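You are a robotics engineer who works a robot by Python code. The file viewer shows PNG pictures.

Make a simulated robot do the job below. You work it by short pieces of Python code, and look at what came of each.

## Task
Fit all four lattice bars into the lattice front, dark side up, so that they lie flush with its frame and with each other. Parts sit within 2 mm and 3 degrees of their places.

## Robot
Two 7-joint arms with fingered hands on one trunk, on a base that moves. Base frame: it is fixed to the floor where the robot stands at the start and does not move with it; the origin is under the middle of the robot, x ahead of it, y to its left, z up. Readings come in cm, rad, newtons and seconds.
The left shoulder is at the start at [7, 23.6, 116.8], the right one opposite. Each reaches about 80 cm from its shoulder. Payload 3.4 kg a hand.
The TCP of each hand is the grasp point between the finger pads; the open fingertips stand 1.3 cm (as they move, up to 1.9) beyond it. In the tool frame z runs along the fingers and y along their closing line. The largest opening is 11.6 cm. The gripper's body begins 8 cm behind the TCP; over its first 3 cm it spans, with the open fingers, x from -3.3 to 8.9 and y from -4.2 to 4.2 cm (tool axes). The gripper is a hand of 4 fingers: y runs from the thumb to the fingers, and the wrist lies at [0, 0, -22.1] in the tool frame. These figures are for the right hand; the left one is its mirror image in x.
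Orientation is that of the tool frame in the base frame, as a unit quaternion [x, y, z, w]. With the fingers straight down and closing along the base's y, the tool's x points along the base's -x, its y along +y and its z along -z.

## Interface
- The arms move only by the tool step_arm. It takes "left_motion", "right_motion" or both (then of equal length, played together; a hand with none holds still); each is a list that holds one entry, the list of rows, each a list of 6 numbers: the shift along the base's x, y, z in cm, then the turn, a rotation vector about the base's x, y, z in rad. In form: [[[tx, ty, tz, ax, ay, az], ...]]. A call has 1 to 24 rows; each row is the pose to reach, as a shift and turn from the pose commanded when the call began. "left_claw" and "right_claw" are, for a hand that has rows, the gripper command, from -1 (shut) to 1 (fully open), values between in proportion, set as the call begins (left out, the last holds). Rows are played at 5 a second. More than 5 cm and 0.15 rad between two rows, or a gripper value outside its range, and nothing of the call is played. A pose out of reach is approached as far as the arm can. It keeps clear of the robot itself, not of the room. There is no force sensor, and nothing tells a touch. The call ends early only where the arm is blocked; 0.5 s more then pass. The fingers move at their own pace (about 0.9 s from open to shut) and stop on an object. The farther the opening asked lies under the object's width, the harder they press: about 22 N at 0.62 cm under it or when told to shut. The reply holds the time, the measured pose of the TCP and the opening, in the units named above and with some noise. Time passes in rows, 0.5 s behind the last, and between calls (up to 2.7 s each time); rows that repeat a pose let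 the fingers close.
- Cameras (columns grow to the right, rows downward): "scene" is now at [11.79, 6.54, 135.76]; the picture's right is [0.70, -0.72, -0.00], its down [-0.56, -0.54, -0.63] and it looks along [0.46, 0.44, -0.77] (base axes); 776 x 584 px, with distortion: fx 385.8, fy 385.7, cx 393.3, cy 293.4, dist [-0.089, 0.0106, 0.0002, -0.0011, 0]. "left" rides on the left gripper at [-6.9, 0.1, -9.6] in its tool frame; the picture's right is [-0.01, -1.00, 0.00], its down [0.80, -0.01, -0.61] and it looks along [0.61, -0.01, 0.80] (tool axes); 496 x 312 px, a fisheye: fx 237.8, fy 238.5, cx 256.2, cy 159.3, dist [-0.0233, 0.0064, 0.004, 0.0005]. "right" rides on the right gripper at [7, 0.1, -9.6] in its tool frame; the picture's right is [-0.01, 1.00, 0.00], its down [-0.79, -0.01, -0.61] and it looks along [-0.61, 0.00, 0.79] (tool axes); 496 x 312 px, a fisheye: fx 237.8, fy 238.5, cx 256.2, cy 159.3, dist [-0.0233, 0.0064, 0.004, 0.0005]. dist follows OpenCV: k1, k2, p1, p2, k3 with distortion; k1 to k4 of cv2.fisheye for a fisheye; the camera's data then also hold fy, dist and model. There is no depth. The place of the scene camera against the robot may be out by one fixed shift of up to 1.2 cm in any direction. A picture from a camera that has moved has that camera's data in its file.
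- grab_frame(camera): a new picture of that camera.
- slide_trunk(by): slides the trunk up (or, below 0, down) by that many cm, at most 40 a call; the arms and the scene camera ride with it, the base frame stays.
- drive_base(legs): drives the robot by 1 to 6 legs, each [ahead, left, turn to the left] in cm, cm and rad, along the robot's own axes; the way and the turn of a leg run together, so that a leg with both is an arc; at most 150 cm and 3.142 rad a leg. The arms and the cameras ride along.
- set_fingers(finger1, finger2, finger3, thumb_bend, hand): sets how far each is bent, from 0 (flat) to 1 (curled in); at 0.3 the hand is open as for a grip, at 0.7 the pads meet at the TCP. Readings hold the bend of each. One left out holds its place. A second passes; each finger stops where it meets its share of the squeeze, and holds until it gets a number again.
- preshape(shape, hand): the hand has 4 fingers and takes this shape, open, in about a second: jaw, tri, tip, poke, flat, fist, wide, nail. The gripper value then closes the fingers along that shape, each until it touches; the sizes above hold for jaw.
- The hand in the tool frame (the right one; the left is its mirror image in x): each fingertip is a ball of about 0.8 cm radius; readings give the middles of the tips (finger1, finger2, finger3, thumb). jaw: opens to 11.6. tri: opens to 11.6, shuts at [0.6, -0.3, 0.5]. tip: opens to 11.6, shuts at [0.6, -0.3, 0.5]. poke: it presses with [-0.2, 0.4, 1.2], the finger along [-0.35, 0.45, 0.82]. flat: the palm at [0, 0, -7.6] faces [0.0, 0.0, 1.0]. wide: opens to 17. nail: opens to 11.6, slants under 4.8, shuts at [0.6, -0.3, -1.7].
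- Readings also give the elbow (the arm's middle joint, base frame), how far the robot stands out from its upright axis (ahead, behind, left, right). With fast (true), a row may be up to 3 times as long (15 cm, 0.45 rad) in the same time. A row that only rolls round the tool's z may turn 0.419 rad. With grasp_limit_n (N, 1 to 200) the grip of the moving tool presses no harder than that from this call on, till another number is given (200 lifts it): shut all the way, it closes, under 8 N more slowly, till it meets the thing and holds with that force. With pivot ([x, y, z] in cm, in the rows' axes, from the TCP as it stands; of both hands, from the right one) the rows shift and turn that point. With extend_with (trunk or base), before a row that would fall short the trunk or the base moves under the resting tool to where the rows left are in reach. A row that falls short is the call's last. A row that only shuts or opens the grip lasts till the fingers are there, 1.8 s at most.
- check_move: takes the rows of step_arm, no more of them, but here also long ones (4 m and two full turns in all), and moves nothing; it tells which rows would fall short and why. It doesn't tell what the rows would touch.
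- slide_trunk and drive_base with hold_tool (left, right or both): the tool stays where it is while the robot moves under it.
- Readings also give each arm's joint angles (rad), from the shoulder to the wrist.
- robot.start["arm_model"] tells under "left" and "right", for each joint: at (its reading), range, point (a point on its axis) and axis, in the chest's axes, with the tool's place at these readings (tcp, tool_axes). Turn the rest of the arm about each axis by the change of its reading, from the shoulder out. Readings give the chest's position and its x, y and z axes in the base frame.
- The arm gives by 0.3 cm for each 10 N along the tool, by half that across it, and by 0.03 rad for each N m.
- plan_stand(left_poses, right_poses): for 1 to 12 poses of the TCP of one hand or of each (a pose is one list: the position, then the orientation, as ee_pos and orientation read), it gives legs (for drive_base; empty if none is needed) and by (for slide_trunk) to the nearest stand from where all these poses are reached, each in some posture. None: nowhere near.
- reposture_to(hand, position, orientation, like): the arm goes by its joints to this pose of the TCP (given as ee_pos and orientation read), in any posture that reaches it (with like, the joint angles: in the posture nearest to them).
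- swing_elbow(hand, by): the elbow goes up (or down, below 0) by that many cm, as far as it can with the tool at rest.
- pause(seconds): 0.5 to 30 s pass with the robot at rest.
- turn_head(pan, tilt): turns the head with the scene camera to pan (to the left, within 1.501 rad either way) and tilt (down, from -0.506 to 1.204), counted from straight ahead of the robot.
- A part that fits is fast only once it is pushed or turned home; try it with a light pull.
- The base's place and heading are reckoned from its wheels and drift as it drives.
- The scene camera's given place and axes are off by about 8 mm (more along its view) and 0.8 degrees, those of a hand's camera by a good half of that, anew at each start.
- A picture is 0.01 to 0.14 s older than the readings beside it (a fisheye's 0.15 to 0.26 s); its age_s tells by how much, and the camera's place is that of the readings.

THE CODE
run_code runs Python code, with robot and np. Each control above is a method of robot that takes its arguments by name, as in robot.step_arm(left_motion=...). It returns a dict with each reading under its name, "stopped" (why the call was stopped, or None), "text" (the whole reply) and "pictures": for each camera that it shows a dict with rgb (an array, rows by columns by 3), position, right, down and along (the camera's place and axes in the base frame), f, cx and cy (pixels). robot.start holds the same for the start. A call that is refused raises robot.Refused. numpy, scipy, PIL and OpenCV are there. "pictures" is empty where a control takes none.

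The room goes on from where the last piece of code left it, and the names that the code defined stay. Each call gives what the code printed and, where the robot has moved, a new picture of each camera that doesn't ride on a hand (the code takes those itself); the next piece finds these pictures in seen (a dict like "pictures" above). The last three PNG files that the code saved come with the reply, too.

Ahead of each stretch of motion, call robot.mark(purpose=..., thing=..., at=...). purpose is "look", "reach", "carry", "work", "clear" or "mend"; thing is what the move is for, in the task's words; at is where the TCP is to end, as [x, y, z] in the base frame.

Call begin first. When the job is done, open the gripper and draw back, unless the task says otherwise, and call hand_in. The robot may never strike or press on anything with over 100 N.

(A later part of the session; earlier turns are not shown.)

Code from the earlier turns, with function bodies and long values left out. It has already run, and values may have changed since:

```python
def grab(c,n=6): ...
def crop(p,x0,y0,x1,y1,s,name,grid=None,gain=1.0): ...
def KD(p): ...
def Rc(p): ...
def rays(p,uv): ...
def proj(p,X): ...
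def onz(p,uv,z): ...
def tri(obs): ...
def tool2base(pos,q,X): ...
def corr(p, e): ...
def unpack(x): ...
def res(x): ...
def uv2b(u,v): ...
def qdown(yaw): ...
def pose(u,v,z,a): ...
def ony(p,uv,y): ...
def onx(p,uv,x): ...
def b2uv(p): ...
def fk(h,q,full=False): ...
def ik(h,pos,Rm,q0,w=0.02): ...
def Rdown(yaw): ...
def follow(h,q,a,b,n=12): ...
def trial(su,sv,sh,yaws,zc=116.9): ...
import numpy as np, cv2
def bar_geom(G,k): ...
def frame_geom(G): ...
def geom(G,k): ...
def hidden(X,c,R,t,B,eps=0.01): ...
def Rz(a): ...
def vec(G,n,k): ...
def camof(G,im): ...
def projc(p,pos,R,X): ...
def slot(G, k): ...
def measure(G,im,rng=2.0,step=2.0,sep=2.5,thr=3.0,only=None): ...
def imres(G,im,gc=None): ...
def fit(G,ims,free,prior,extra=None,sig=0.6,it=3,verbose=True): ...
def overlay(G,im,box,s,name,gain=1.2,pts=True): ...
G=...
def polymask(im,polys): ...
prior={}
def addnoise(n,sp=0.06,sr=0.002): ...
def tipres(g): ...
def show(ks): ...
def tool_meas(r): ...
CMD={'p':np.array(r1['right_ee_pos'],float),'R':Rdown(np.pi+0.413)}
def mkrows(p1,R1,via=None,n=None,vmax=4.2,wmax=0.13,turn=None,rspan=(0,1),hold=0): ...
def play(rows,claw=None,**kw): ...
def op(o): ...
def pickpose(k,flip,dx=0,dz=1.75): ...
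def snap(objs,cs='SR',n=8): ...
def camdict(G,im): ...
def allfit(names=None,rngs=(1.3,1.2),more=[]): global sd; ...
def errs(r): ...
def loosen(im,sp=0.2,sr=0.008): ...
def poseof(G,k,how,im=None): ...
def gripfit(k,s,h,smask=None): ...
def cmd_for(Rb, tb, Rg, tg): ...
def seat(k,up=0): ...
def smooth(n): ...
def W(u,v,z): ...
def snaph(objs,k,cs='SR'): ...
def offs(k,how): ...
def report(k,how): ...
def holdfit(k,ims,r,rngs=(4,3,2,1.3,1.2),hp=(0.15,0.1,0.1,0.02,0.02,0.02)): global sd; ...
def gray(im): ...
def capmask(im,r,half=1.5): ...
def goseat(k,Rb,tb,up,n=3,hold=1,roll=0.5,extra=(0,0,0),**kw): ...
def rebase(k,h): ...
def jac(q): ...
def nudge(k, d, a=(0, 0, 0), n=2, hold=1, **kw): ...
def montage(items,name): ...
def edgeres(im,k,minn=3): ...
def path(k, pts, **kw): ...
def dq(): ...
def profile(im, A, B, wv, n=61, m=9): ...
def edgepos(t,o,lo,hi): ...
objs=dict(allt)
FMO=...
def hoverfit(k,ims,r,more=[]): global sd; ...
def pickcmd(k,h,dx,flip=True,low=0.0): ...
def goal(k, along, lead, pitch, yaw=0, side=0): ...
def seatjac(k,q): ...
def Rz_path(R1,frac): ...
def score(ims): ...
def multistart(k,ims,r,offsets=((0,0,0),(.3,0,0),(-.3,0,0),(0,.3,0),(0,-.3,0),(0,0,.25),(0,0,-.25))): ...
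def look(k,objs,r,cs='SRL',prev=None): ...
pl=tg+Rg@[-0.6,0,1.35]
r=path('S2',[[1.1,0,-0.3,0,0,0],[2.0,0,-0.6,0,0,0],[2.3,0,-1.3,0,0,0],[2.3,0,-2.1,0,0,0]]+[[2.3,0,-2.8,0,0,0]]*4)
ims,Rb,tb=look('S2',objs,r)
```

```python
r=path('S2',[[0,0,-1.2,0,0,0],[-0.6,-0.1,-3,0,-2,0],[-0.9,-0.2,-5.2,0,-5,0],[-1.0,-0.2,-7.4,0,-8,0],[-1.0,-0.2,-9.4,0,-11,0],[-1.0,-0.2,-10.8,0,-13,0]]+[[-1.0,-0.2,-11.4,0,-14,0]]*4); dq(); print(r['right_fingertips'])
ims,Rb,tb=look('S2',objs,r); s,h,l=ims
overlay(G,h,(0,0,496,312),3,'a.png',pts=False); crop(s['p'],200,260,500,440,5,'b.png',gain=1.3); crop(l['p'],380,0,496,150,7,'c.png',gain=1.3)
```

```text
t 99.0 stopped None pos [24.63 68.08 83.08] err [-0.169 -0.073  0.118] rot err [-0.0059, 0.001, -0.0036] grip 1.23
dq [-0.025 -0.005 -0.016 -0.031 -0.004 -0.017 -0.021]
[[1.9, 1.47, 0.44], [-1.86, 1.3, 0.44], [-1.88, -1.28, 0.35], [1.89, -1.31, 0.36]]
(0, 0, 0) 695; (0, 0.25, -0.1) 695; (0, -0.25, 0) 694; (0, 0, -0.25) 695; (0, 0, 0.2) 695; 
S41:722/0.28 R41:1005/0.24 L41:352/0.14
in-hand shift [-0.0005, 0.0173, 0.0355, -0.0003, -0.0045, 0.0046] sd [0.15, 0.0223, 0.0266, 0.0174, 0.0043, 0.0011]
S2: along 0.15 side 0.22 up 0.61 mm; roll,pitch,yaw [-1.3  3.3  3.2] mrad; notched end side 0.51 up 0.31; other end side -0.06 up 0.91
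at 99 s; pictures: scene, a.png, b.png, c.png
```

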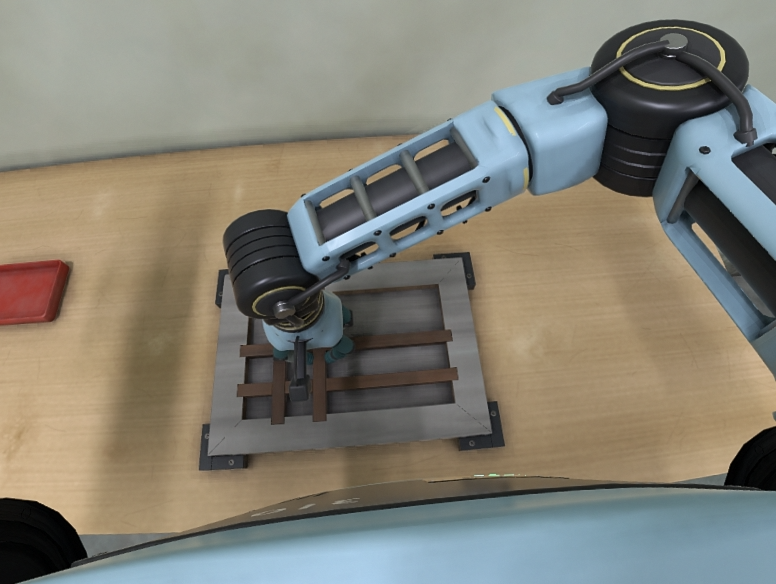

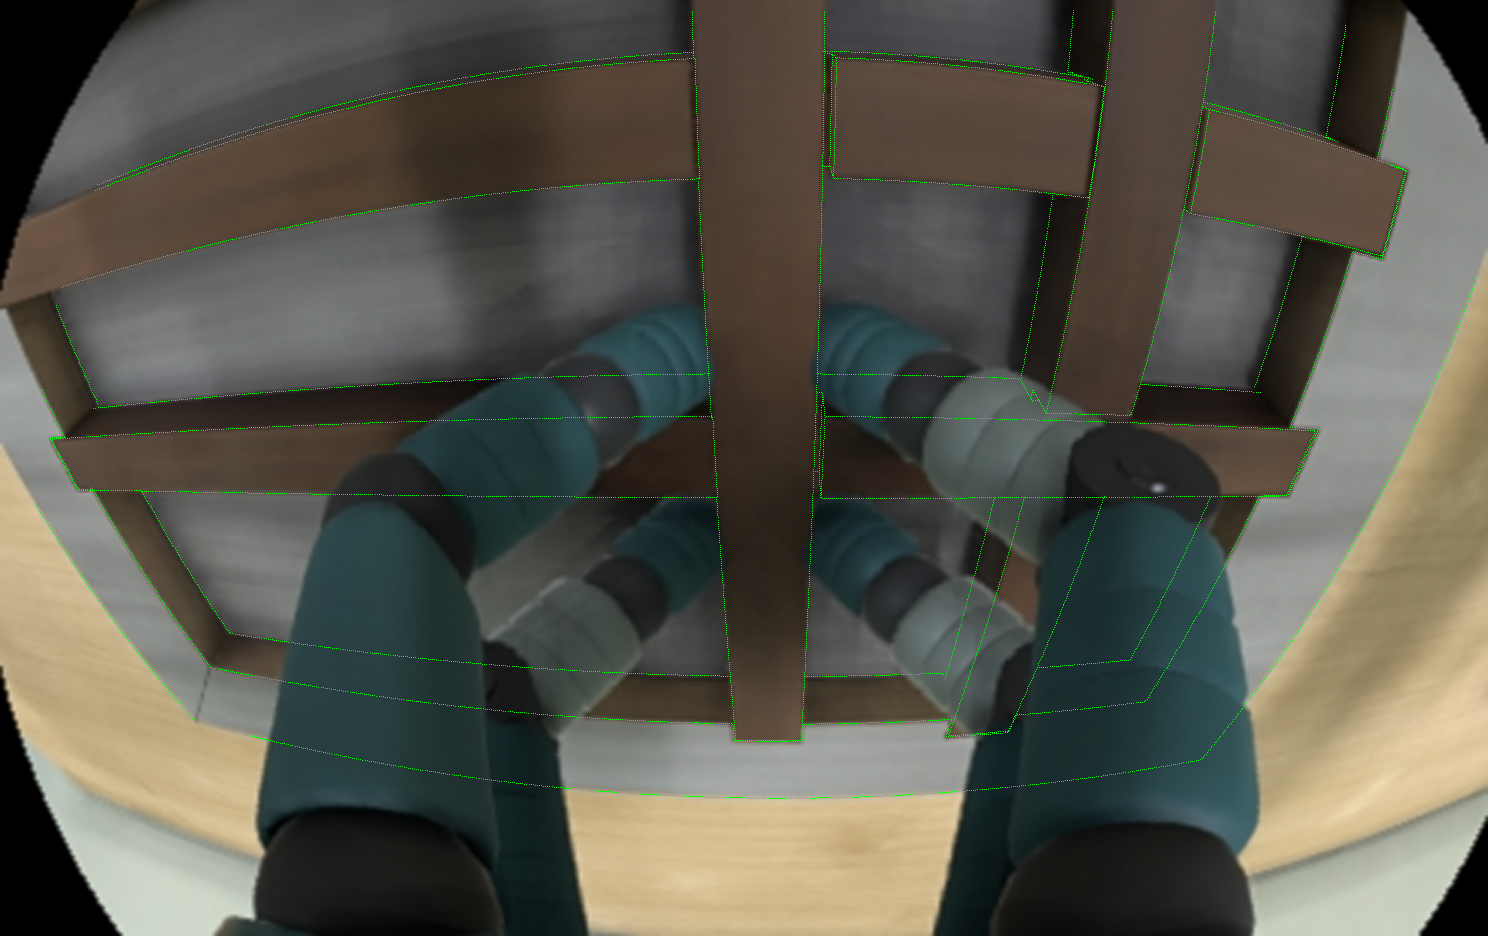

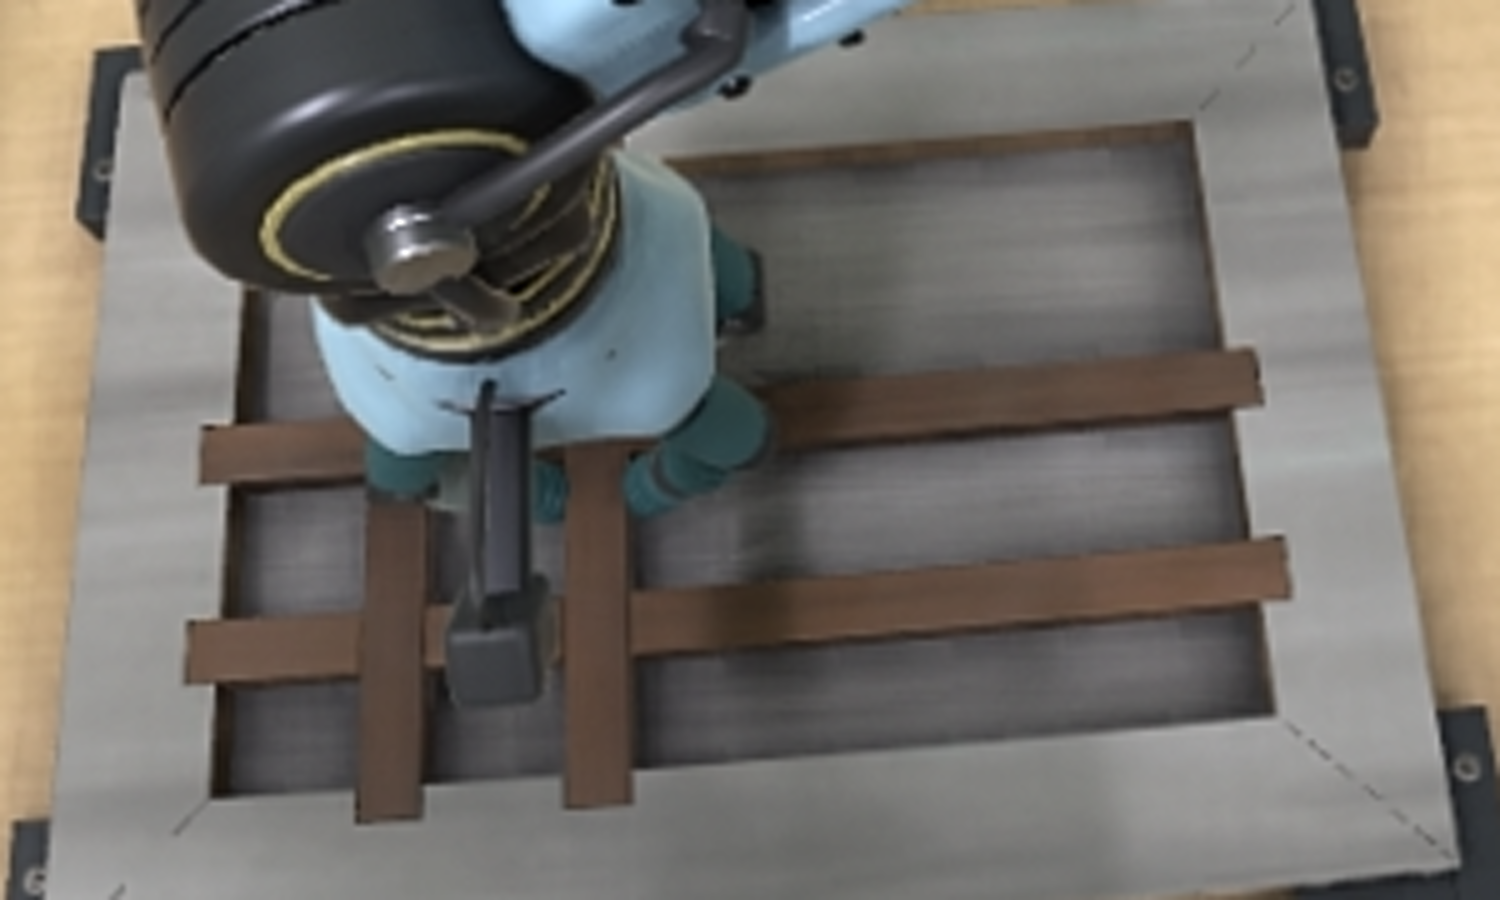

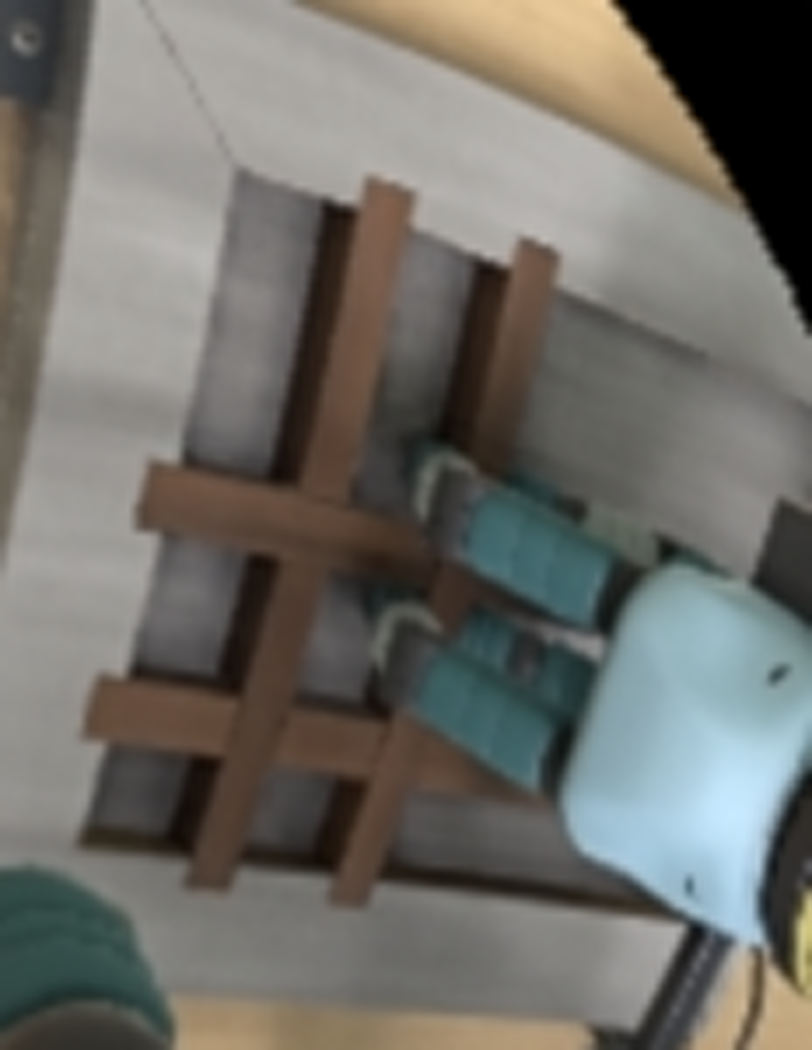

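```python
G.update({f'S2in_{j}':v for j,v in enumerate([0,0.02,0.08,0,0,0])}); objs['S2']='S2in'
for j,v in enumerate((0.1,0.1,0.2,0.02,0.02,0.01)): prior[f'S2in_{j}']=(0,v)
p0=CMD['p']; end=W(56,26,100)
robot.mark(purpose='clear',thing='short lattice bar with both notches down',at=[*map(float,end)])
r=play([[0,0,0,0,0,0]],claw=op(2.4))
r=play(mkrows(p0+[0,0,7],CMD['R'],n=7))
sA,hA,lA=snap(objs,'SRL'); rA=r
p0=CMD['p']
rows=mkrows(end,Rdown(G['Fa']+np.radians(140)),via=[p0+[0,0,7]],n=13)
t=robot.check_move(right_motion=[rows])['text']; print(t)
if t.startswith('every'): r=play(rows,claw=1)
overlay(G,hA,(0,0,496,312),3,'a.png',pts=False)
```

```text
t 100.3 stopped None pos [24.7  68.16 83.01] err [-0.099  0.007  0.048] rot err [-0.0068, 0.0049, -0.0017] grip 2.49
t 102.1 stopped None pos [24.54 67.99 89.8 ] err [-0.259 -0.163 -0.162] rot err [-0.0036, -0.0005, -0.0017] grip 2.34
every row is in reach
right fingertips at the last pose, as now bent (base frame): [[40.0, 48.2, 99.6], [43.6, 47.1, 99.6], [42.4, 43.3, 99.5], [38.8, 44.5, 99.5]]
t 105.3 stopped None pos [41.17 45.56 99.88] err [-0.219 -0.254 -0.12 ] rot err [-0.0011, 0.0062, -0.004] grip 11.59
at 105 s; pictures: scene, a.png
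```

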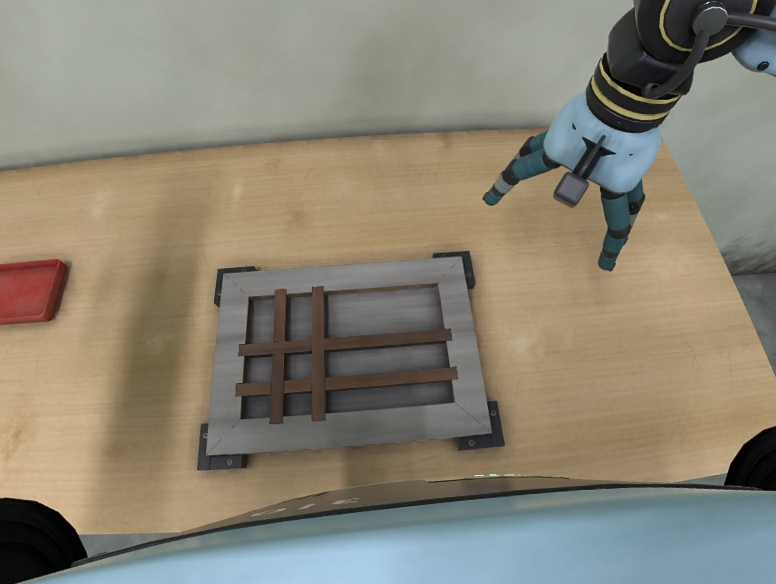

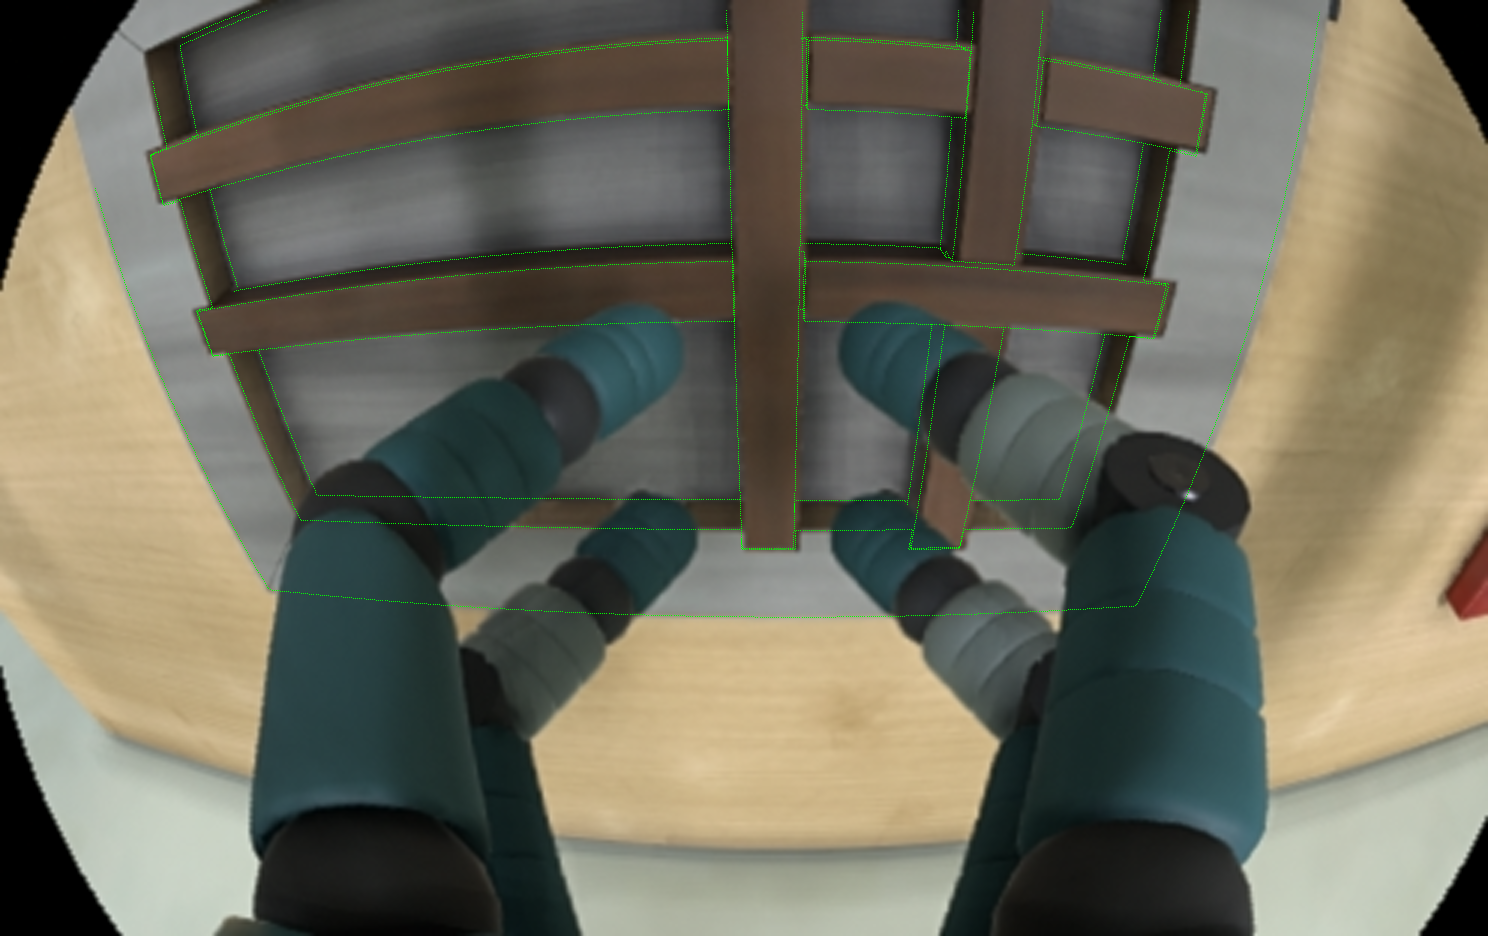

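```python
s,h,l=snap(objs,'SRL',12)
ims=[s,l,hA,lA,sA]; fr=[f'{k}in_{j}' for k in ('L1','S1','L2','S2') for j in range(6)]
polymask(hA,FMO); capmask(s,r,6.6); capmask(l,r,6.6); capmask(lA,rA,2.1); capmask(sA,rA,2.1)
for im in ims: fr+=addnoise(im['id'],0.3 if im['cam']=='R' else 0.1,0.003 if im['cam']=='R' else 0.0015)
for rng in (4,3,2,1.5,1.2):
    for im in ims: measure(G,im,rng=rng,sep=2.2)
    sd=fit(G,ims,fr,prior,it=2)
print('flush is up =',round(10*(G['fd']-G['h']),2),'mm')
for k in ('L1','S1','L2','S2'): report(k,k+'in'); print('   sd up',round(10*sd[k+'in_2'],2))
crop(s['p'],190,240,515,480,5,'a.png',gain=1.2); crop(l['p'],360,0,496,160,7,'b.png',gain=1.3); overlay(G,hA,(0,0,496,312),3,'c.png')
```

```text
S43:1204/0.28 L43:494/0.13 R42:988/0.22 L42:412/0.12 S42:798/0.29
S43:1207/0.24 L43:488/0.13 R42:999/0.21 L42:415/0.11 S42:801/0.27
S43:1198/0.23 L43:490/0.12 R42:989/0.21 L42:415/0.11 S42:796/0.26
S43:1195/0.23 L43:490/0.11 R42:988/0.21 L42:415/0.11 S42:794/0.25
S43:1190/0.22 L43:490/0.12 R42:985/0.21 L42:414/0.11 S42:795/0.25
flush is up = 0.86 mm
L1: along -0.00 side 0.25 up 1.03 mm; roll,pitch,yaw [-0.8 -0.6  1. ] mrad; notched end side 0.39 up 1.11; other end side 0.11 up 0.94
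   sd up 0.42
S1: along -0.00 side 0.05 up 0.80 mm; roll,pitch,yaw [19.6  0.4  1. ] mrad; notched end side 0.14 up 0.76; other end side -0.04 up 0.83
   sd up 0.16
L2: along -0.00 side 0.04 up 0.55 mm; roll,pitch,yaw [ 5.5 -0.7  2.2] mrad; notched end side 0.35 up 0.65; other end side -0.27 up 0.46
   sd up 0.38
S2: along 0.00 side 0.22 up 0.92 mm; roll,pitch,yaw [11.5  1.3  0.2] mrad; notched end side 0.24 up 0.81; other end side 0.20 up 1.03
   sd up 0.21
at 105 s; pictures: a.png, b.png, c.png
```

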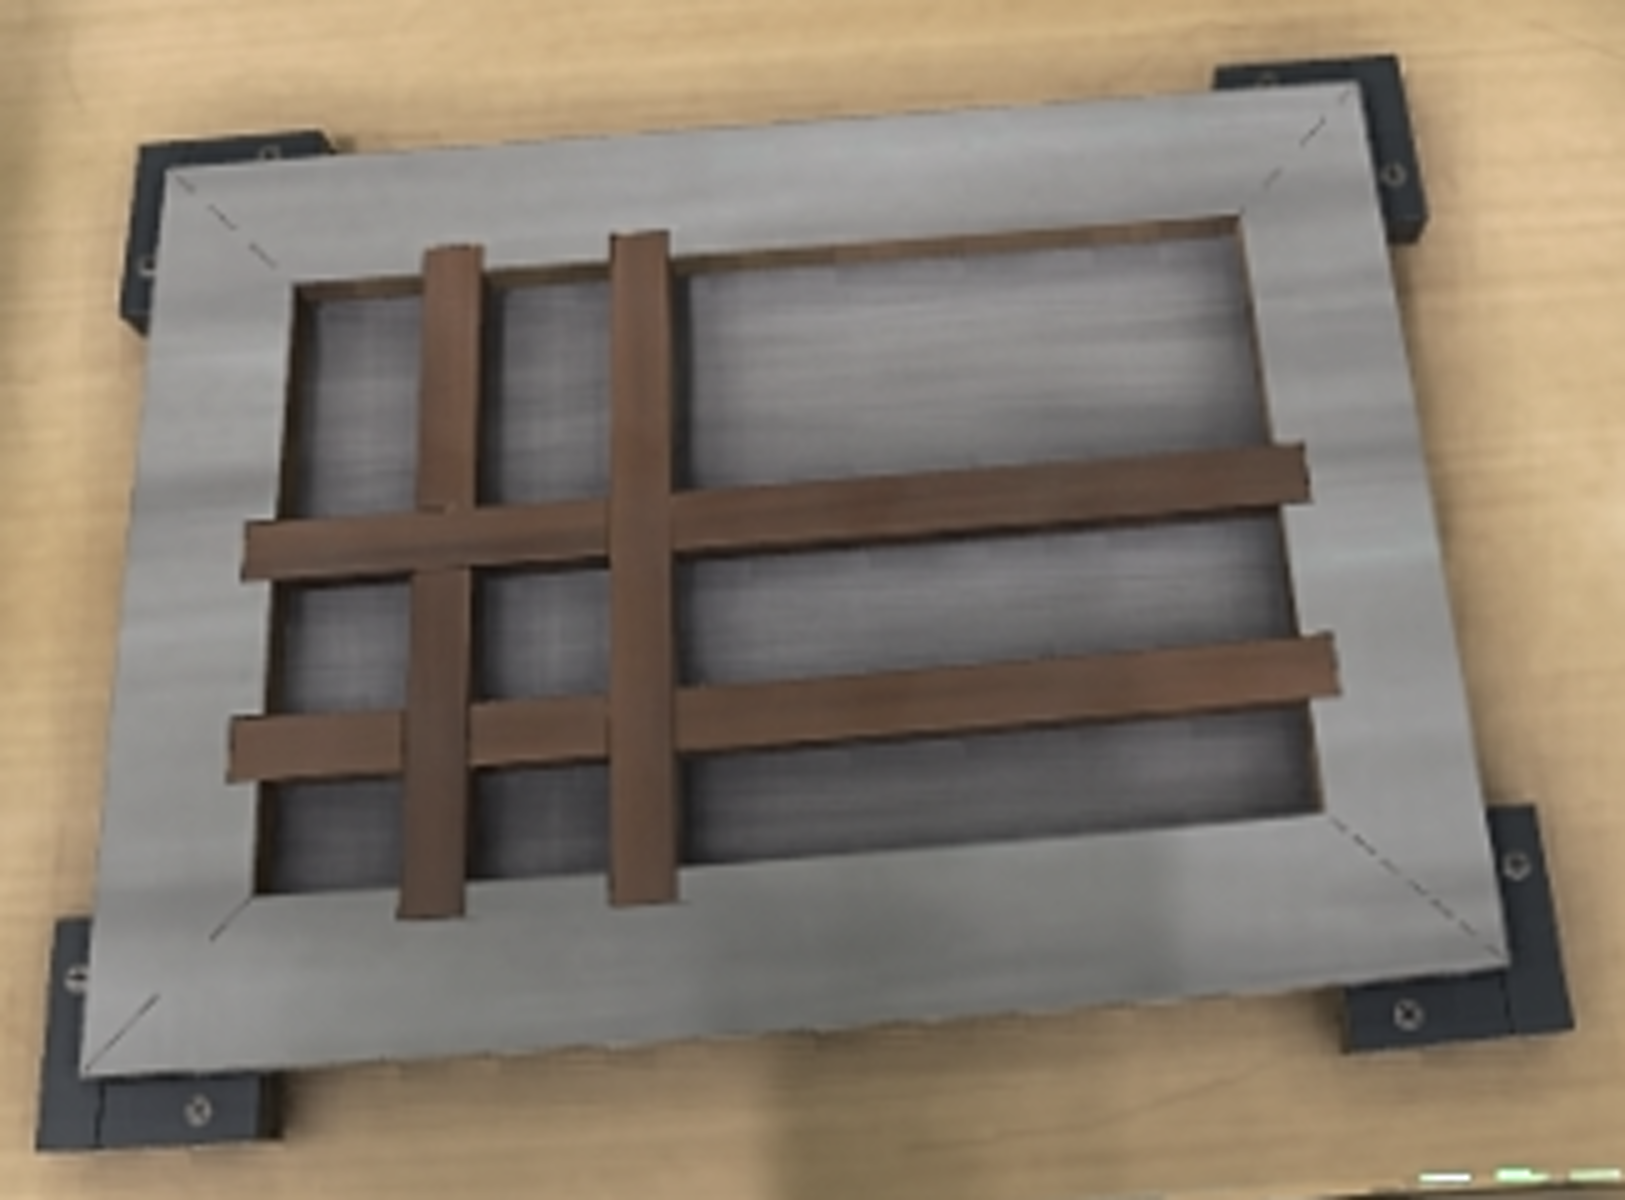

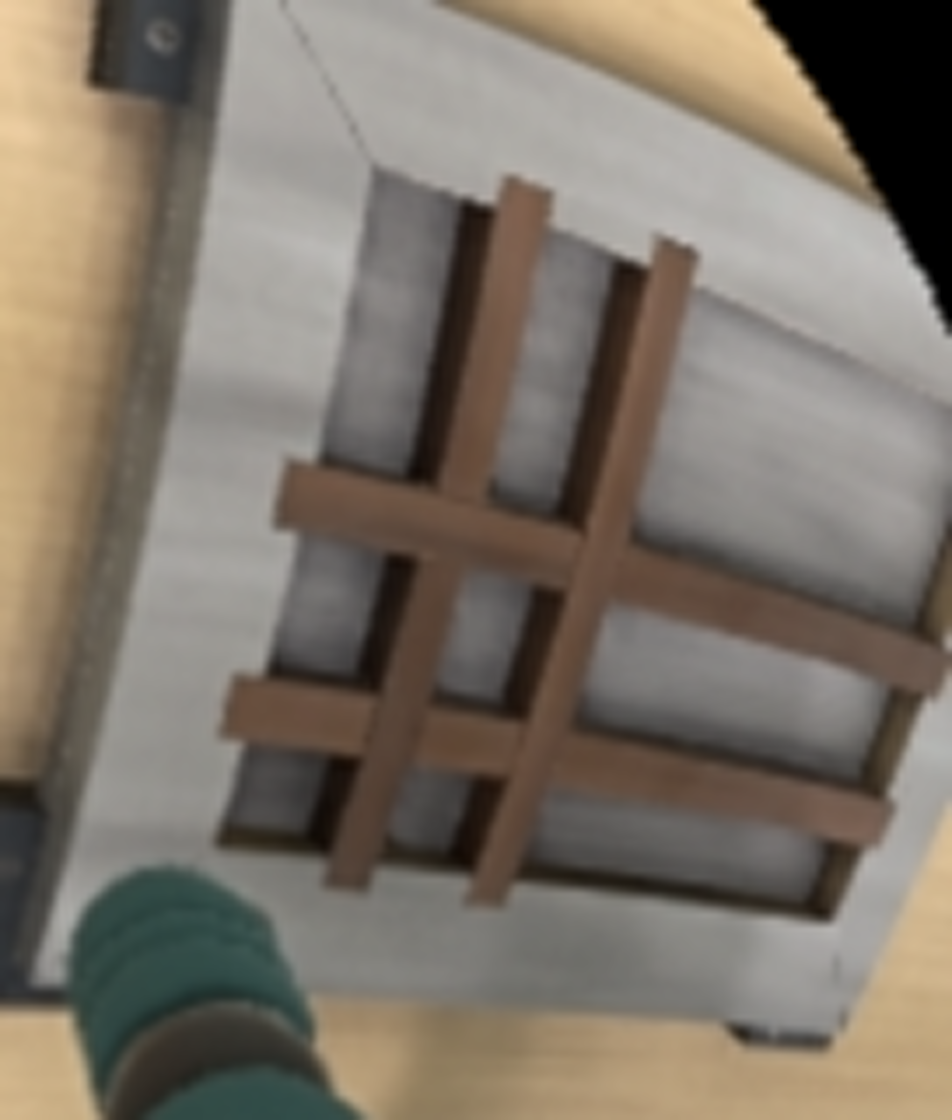

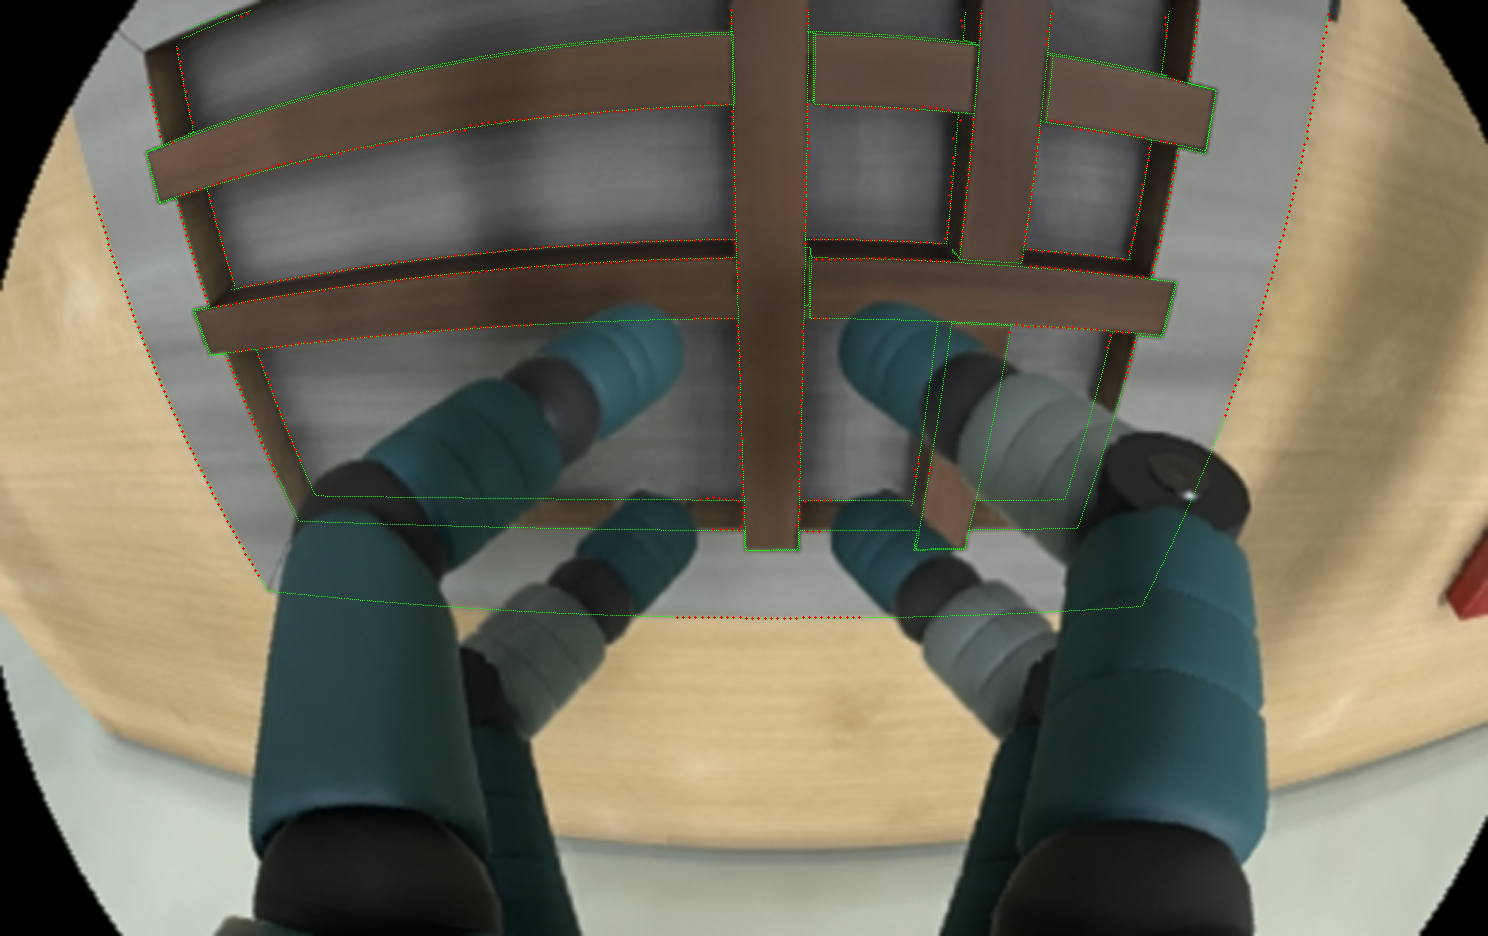

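Request:
hand_in()

```text
Handed in.
```

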